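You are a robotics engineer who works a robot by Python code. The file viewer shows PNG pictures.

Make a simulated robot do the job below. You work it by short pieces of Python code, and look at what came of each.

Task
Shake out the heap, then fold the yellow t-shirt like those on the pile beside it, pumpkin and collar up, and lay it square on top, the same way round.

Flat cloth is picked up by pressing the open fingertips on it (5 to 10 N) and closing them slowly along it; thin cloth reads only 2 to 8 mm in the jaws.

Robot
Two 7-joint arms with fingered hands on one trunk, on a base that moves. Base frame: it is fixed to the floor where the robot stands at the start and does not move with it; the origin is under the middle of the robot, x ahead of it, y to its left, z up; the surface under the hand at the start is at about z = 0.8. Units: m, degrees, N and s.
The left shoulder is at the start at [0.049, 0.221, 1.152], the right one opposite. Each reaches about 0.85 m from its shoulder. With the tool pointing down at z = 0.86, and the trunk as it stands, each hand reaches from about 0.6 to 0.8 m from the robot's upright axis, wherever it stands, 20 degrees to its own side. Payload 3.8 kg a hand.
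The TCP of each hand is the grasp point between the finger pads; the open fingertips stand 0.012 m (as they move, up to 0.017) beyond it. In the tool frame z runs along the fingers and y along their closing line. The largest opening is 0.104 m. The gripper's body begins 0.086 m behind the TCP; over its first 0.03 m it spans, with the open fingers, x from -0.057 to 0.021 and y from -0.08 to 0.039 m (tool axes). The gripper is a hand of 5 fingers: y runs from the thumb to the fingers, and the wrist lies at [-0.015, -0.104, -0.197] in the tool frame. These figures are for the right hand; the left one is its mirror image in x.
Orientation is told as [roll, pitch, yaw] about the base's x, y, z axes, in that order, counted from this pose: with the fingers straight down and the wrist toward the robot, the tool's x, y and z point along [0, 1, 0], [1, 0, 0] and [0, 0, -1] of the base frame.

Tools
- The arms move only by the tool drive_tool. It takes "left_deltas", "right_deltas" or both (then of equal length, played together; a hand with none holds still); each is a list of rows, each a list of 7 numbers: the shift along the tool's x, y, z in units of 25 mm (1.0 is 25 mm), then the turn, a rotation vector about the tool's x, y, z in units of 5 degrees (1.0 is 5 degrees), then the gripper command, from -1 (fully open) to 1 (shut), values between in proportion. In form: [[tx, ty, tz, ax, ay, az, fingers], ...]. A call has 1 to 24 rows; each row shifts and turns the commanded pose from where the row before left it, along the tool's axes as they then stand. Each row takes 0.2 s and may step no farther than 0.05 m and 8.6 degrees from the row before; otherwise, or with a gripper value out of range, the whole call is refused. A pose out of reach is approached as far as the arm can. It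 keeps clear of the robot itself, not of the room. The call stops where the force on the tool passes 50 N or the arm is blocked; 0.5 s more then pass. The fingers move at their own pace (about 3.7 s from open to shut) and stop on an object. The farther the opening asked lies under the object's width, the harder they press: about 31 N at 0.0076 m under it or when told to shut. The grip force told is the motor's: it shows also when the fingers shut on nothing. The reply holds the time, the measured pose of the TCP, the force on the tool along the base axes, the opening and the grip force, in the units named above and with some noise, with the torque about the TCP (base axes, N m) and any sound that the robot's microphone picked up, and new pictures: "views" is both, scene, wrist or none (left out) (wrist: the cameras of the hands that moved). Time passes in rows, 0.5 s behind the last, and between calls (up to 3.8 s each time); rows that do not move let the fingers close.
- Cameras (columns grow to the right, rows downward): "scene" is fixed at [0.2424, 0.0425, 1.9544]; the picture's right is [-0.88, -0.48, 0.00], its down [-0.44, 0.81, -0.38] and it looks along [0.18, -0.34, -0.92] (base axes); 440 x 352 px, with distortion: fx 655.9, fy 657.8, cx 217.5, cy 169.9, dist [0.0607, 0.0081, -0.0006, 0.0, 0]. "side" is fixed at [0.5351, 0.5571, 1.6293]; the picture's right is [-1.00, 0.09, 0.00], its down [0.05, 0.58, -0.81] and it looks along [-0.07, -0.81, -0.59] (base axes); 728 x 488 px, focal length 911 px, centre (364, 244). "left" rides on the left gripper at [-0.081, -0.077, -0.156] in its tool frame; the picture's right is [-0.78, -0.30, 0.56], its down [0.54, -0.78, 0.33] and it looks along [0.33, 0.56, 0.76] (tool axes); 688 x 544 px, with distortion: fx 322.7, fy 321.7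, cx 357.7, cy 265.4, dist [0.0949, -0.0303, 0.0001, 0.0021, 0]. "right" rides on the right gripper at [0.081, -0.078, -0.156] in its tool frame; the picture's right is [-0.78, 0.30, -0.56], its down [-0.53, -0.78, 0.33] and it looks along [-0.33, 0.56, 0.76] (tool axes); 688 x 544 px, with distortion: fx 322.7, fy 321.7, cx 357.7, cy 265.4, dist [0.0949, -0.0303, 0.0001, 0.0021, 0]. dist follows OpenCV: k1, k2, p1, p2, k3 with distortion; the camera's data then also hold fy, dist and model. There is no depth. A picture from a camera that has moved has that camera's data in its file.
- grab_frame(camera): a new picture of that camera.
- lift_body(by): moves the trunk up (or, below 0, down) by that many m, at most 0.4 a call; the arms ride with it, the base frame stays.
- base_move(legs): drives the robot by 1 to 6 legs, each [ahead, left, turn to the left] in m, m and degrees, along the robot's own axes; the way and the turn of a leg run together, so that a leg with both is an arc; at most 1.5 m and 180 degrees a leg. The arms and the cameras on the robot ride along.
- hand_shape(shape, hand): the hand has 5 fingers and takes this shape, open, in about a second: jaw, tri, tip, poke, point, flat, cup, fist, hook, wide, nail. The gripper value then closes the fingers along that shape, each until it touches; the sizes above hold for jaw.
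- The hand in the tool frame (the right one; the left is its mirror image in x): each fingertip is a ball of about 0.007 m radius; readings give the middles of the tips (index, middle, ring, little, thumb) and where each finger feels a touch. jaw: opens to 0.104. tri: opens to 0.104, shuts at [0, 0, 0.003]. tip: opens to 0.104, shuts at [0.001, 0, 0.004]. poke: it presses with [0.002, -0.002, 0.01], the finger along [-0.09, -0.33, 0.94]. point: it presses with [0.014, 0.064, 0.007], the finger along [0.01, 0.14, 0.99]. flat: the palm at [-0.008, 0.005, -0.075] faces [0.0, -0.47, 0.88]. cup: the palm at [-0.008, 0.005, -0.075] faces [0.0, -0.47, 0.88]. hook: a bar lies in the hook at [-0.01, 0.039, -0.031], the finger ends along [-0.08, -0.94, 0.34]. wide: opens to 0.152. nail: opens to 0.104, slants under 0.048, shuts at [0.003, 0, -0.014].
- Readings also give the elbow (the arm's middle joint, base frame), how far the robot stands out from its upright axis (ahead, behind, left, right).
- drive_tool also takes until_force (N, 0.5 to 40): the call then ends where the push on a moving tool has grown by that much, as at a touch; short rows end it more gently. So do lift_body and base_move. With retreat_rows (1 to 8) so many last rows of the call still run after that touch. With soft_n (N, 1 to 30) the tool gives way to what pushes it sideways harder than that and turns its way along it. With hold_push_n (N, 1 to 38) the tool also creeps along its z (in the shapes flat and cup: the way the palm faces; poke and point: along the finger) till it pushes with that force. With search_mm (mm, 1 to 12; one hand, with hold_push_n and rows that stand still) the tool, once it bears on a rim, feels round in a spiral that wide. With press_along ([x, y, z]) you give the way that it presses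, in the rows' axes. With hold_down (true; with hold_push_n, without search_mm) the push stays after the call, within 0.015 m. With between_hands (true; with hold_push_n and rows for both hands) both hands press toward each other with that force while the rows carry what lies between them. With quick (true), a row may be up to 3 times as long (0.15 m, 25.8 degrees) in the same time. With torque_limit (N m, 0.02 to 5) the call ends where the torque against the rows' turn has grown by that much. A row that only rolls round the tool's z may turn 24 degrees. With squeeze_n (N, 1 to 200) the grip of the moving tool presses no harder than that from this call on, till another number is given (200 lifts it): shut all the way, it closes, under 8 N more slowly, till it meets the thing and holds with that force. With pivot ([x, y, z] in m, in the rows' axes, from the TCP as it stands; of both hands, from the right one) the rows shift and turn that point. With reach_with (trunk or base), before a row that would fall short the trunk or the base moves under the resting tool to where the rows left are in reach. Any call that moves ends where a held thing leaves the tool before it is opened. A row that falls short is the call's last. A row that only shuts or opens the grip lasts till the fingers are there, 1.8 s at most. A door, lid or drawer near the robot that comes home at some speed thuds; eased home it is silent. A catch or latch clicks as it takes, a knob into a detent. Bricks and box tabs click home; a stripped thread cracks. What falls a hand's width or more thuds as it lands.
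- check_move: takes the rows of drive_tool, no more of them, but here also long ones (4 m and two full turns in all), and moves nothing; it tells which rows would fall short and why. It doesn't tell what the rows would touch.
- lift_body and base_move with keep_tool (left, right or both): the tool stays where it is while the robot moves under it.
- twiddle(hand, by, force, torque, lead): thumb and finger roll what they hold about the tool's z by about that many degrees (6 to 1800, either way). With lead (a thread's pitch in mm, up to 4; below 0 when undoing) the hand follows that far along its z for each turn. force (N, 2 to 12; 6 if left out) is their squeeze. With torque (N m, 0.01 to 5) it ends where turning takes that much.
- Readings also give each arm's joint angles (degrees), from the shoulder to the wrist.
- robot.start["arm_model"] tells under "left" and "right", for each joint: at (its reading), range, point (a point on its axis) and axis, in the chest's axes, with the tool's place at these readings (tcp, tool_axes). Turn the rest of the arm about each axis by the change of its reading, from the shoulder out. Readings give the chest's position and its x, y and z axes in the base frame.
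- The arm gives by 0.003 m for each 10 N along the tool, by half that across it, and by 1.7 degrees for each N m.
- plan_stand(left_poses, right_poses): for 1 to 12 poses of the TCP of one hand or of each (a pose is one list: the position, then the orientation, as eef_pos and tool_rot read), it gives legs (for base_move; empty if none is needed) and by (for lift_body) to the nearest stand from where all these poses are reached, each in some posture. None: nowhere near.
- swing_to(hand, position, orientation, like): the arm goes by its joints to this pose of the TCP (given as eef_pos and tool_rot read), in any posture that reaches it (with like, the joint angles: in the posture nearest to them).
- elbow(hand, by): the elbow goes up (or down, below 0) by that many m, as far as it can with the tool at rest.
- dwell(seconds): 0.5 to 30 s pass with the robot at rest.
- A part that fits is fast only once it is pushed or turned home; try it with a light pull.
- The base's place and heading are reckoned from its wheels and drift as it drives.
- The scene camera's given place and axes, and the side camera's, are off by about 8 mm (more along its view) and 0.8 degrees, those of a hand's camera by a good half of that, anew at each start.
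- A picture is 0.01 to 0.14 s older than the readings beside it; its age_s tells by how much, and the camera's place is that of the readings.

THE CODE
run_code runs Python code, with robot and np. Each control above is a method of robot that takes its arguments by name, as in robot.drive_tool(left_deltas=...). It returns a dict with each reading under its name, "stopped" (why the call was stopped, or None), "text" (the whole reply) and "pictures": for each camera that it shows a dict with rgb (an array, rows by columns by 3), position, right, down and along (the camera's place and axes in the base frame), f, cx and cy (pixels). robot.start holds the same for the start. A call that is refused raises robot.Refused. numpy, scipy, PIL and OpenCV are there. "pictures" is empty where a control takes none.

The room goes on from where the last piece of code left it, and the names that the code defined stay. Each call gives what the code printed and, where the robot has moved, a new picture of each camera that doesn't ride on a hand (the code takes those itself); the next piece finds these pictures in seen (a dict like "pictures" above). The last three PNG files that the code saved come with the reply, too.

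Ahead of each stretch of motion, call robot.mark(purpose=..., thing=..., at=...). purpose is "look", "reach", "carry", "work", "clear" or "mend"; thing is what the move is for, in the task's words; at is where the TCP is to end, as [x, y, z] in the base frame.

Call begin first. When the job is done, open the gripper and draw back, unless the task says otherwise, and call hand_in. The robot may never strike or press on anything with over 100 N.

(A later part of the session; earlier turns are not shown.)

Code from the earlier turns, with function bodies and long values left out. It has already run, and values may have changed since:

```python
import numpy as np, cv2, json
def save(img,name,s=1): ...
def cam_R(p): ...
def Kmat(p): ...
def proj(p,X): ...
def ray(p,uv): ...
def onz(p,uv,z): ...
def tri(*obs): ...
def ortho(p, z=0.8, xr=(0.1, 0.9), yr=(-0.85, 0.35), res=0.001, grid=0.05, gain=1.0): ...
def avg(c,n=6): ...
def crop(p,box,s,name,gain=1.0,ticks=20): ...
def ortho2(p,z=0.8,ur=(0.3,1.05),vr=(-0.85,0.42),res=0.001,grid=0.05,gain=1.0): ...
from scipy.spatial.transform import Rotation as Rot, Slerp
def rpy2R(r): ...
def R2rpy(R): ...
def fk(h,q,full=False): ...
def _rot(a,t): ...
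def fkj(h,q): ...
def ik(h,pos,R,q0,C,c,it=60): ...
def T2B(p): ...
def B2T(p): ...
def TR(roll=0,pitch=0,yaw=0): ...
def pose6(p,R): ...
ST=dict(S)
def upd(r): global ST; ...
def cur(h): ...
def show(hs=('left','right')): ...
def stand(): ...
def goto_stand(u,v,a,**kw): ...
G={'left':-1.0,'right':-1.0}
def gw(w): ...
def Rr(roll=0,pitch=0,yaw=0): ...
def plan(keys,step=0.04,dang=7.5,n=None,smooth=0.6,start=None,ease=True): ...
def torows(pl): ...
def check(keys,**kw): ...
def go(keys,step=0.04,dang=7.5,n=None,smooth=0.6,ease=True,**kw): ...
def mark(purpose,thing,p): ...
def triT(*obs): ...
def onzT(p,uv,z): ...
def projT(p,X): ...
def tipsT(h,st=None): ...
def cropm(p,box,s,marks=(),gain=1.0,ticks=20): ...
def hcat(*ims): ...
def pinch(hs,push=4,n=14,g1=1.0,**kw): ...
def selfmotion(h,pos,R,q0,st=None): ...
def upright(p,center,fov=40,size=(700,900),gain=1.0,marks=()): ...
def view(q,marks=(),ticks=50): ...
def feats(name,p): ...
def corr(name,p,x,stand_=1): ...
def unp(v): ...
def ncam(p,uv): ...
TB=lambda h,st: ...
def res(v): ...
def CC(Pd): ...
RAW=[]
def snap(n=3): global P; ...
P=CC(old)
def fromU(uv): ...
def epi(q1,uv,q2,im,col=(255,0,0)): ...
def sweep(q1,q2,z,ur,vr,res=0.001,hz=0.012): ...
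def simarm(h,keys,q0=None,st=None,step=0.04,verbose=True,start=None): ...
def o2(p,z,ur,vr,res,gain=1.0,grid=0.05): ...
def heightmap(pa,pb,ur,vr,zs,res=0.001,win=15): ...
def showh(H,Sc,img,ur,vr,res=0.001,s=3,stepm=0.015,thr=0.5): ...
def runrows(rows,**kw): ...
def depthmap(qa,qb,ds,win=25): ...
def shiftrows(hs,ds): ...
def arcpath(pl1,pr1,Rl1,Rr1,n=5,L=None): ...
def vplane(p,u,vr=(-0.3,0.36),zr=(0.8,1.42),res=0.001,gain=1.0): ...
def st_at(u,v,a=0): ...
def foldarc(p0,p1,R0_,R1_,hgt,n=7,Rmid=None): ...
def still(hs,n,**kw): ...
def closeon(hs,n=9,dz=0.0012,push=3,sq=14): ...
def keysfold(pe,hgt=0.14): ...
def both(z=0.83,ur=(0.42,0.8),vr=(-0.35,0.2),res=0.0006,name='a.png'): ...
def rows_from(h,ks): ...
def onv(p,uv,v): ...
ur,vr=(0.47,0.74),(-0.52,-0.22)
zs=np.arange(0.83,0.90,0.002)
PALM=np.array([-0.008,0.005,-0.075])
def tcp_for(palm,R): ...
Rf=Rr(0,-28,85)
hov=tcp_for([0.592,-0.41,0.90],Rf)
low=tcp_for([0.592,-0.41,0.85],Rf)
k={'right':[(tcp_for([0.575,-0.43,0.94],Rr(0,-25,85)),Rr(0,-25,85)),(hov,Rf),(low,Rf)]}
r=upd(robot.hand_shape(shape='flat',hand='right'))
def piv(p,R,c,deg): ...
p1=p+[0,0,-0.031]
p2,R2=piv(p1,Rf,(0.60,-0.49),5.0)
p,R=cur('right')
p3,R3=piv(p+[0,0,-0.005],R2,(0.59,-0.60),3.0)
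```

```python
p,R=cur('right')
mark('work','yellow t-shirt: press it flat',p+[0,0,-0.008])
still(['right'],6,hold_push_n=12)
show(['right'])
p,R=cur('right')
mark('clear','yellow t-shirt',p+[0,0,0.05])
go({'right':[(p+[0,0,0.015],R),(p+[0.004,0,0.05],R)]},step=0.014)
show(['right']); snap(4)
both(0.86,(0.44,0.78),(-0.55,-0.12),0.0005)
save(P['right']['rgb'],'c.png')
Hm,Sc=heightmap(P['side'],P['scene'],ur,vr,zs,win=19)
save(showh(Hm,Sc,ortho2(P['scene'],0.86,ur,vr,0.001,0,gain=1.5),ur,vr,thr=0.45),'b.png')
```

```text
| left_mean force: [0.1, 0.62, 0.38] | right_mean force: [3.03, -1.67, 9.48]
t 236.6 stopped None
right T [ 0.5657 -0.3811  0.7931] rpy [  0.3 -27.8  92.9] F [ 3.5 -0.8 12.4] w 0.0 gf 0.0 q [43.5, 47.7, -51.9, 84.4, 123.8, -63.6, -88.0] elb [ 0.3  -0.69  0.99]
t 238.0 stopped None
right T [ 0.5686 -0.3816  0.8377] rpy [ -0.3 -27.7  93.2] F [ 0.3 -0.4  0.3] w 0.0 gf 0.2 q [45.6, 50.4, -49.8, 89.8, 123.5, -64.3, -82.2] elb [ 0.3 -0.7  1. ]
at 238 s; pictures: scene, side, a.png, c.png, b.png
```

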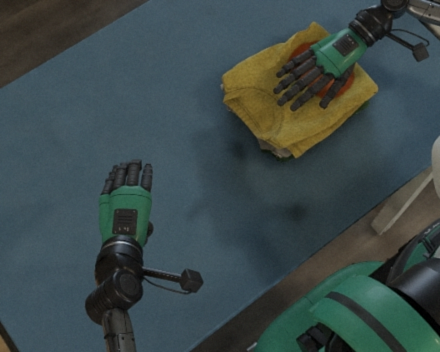

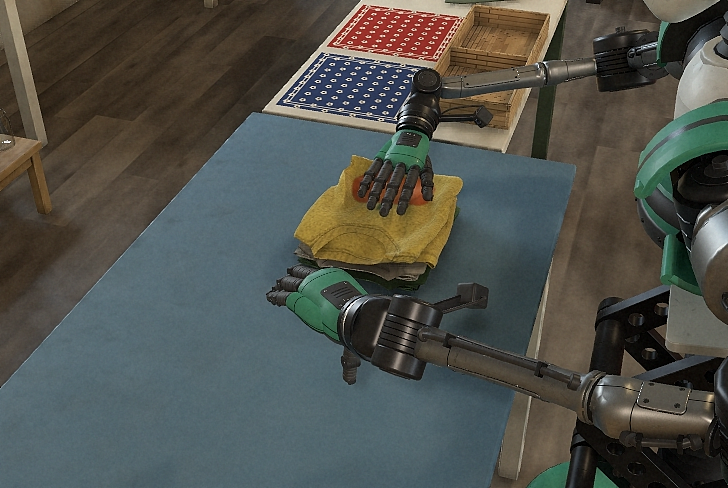

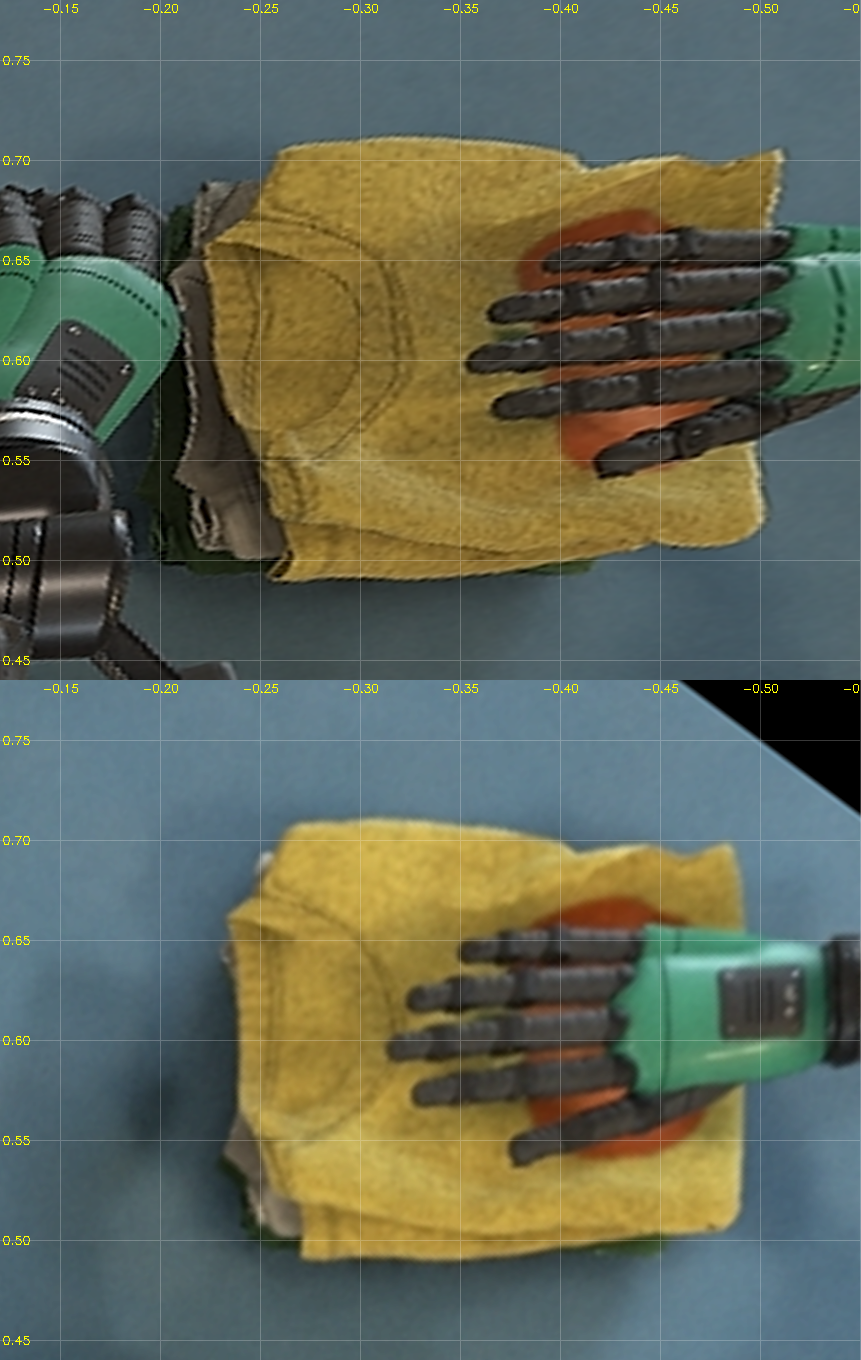

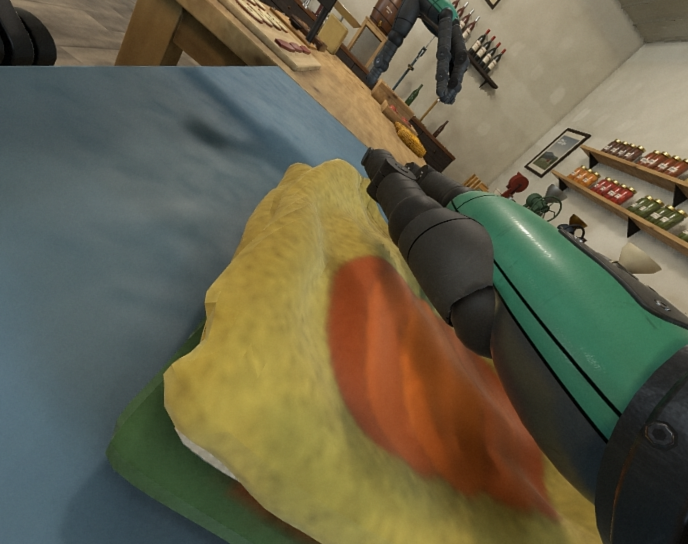

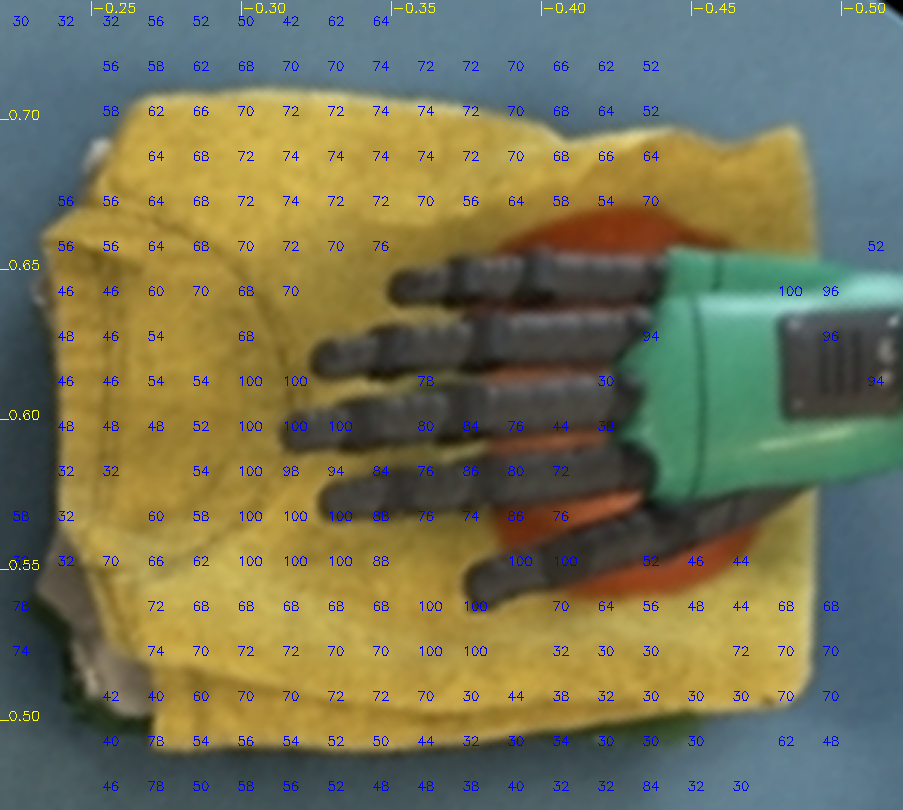

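```python
k={'right':[([0.565,-0.42,0.90],Rr(0,-27,85)),([0.51,-0.56,0.98],Rr(0,-25,55))]}
r=check(k,step=0.04); simarm('right',k['right']); assert 'every row' in r['text']
mark('clear','yellow t-shirt: draw the right hand back',[0.51,-0.56,0.98])
go(k,step=0.04)
r=upd(robot.hand_shape(shape='jaw',hand='right')); G['right']=-1.0
show(); snap(5); FIN=dict(P)
both(0.862,(0.44,0.78),(-0.55,-0.12),0.0005)
save(hcat(crop(P['side'],(280,140,470,300),4,None),crop(P['scene'],(205,10,390,170),4,None,gain=1.5)),'b.png')
Hm,Sc=heightmap(P['side'],P['scene'],ur,vr,zs,win=19)
save(showh(Hm,Sc,ortho2(P['scene'],0.86,ur,vr,0.001,0,gain=1.5),ur,vr,thr=0.45),'c.png')
```

```text
8 rows; every row is in reach
right fingertips at the last pose, as now bent (base frame): [[0.289, -0.673, 1.042], [0.311, -0.687, 1.042], [0.314, -0.711, 1.043], [0.303, -0.743, 1.044], [0.235, -0.671, 1.046]]
right worst 0.0004 q [ 58. 109. -64. 123. 159. -37. -81.] elbow [ 0.11 -0.78  1.21]
t 241.1 stopped None
left T [0.5488 0.0197 0.9476] rpy [ -0.2 -25.3 -37.8] F [-0.4  0.6  0.6] w 0.0998 gf 0.0 q [74.1, 103.2, -82.2, 125.9, 131.0, -18.3, -50.9] elb [0.12 0.24 1.17]
right T [ 0.5103 -0.5604  0.9791] rpy [  0.1 -25.2  55.2] F [-0.3 -0.8  0.4] w 0.098 gf 0.0 q [51.5, 110.3, -59.1, 123.1, 163.9, -36.3, -84.6] elb [ 0.12 -0.78  1.22]
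at 241 s; pictures: scene, side, a.png, b.png, c.png
```

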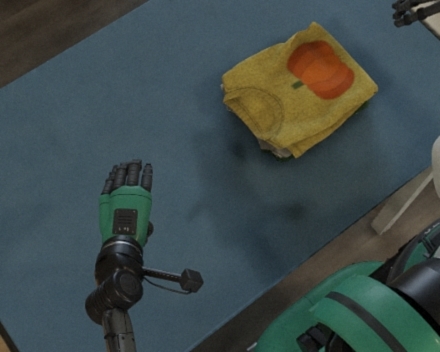

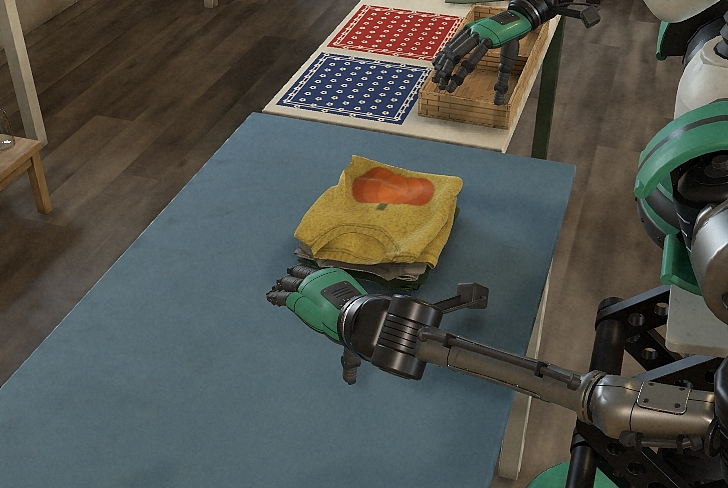

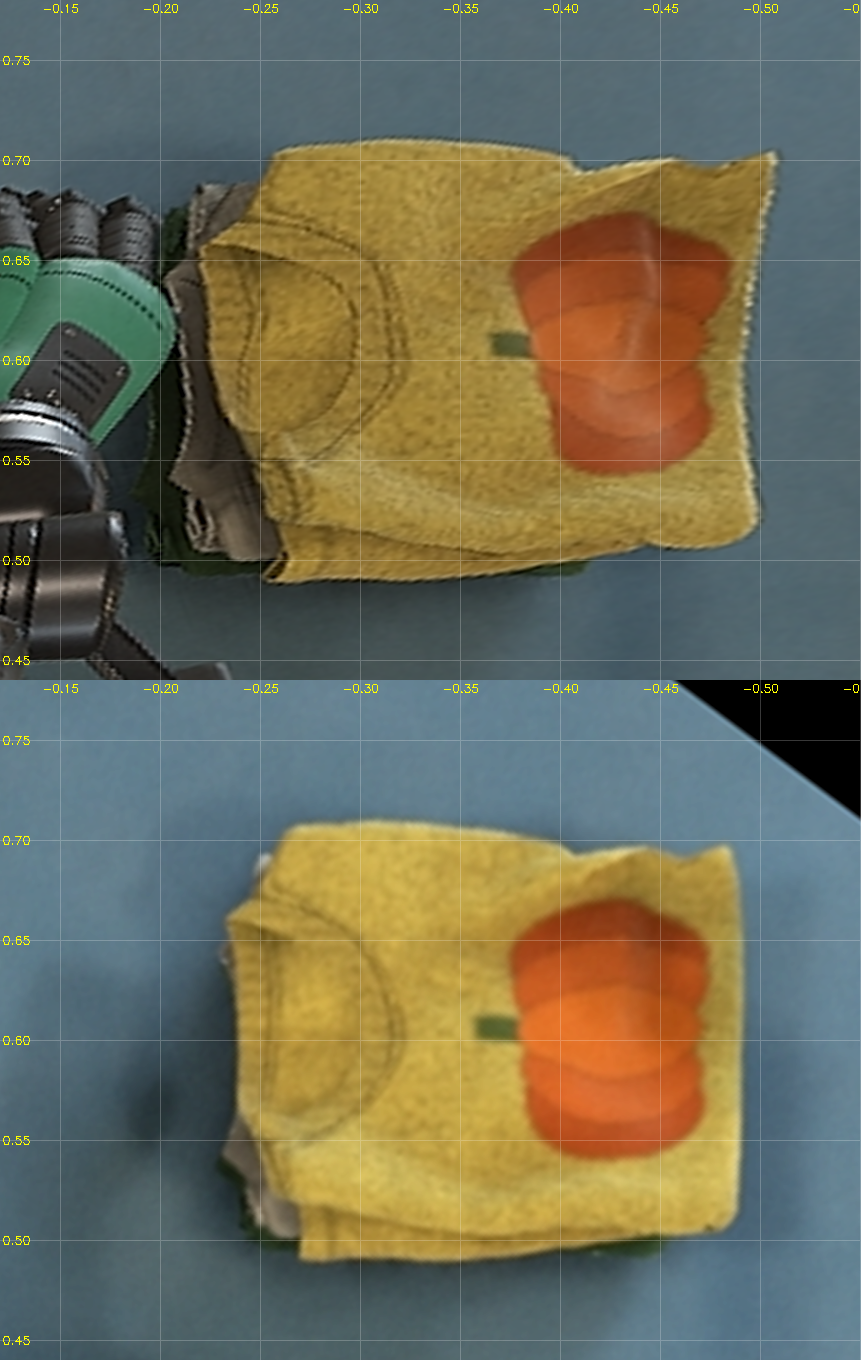

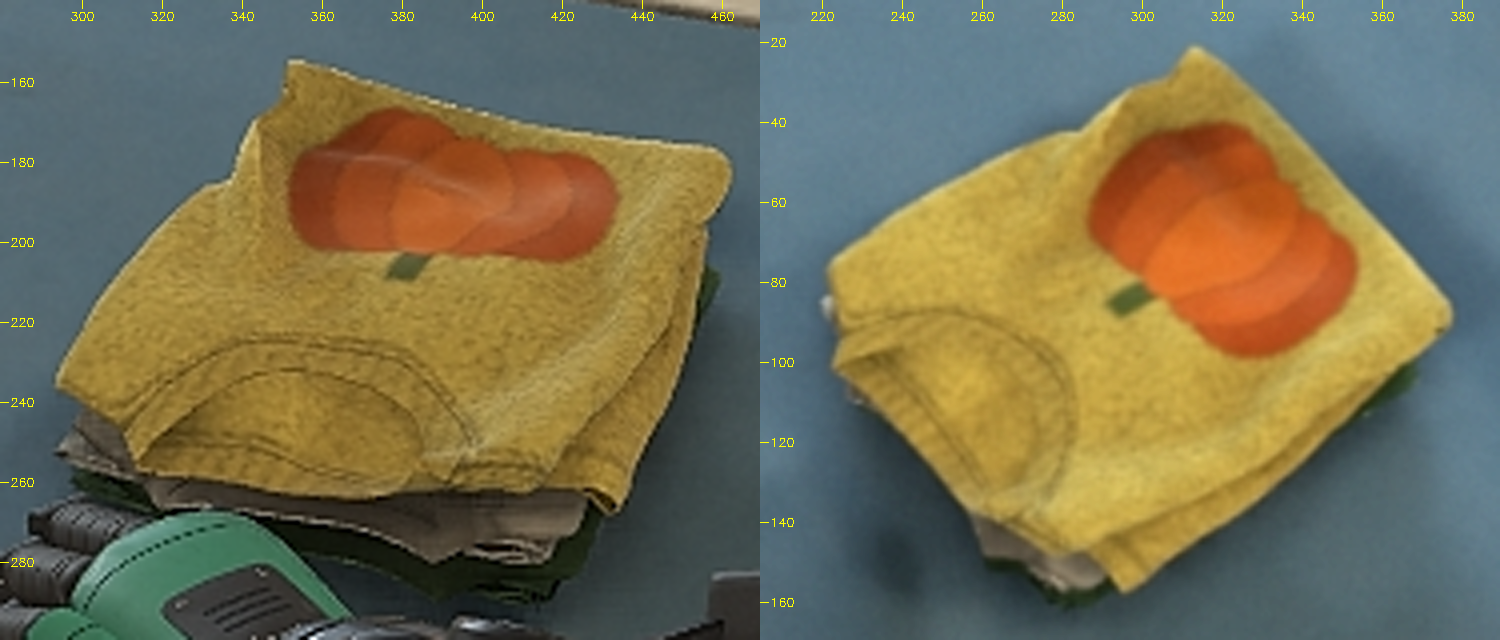

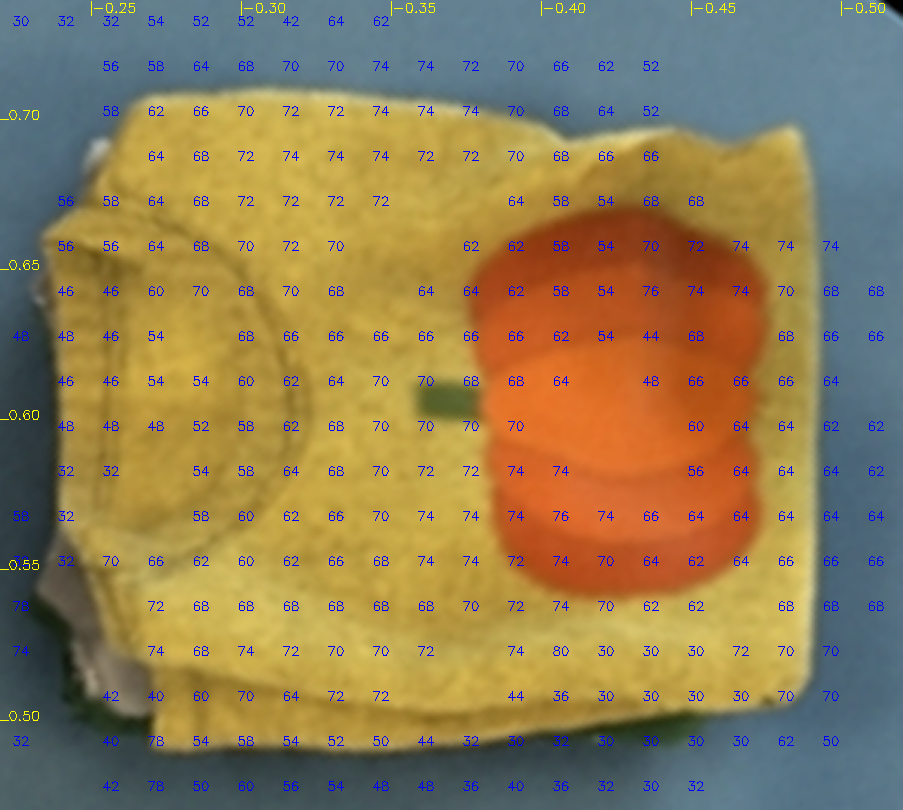

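```python
urr,vrr,res=(0.44,0.78),(-0.55,-0.17),0.0005
def rect(mask):
    n,lab,st,_=cv2.connectedComponentsWithStats(mask.astype(np.uint8)); m=(lab==1+st[1:,4].argmax()).astype(np.uint8)
    c=max(cv2.findContours(m,cv2.RETR_EXTERNAL,cv2.CHAIN_APPROX_NONE)[0],key=len); (x,y),(w,h),a=cv2.minAreaRect(c)
    return dict(u=round(urr[1]-y*res,3),v=round(vrr[1]-x*res,3),size=(round(w*res,3),round(h*res,3)),ang=round(a,1),fill=round(cv2.contourArea(c)/(w*h),2))
im=ortho2(FIN['scene'],0.858,urr,vrr,res,0,gain=1.5).astype(float)
print('yellow',rect((im[...,0]-im[...,2])>60))
s0=CC({c:robot.start['pictures'][c] for c in ['scene','side','left','right']}) if False else None
Q=CC(RAW[3]); im0=ortho2(Q['scene'],0.833,urr,vrr,res,0,gain=1.5).astype(float)
print('beige',rect((im0[...,0]>im0[...,2]+5)&(im0[...,0]>120)))
print('beige near tip now',triT((FIN['side'],(389,280.5)),(FIN['scene'],(260.5,148))))
save(hcat(np.asarray(robot.start['pictures']['side']['rgb']),np.asarray(FIN['side']['rgb']).astype(np.uint8)),'a.png',1)
```

```text
yellow {'u': 0.601, 'v': -0.364, 'size': (0.218, 0.256), 'ang': 90.0, 'fill': 0.89}
beige {'u': 0.607, 'v': -0.363, 'size': (0.196, 0.244), 'ang': 89.7, 'fill': 0.85}
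beige near tip now (array([ 0.5519, -0.2411,  0.8321]), array([0.0011, 0.0011]))
at 241 s; pictures: a.png
```

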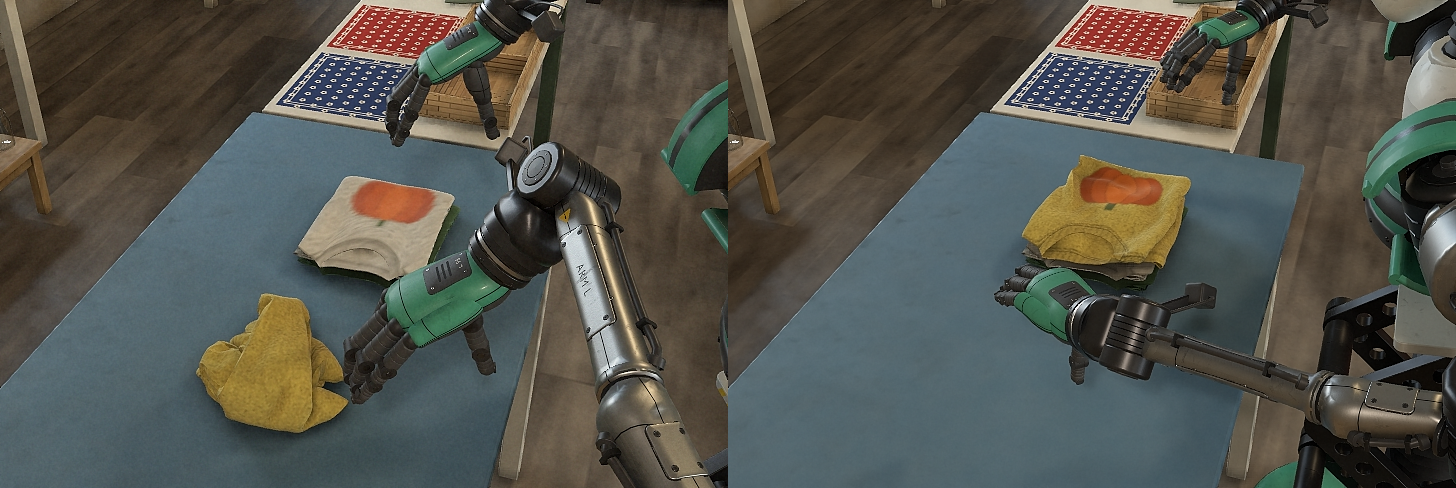

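Request:
hand_in()

```text
Handed in.
```

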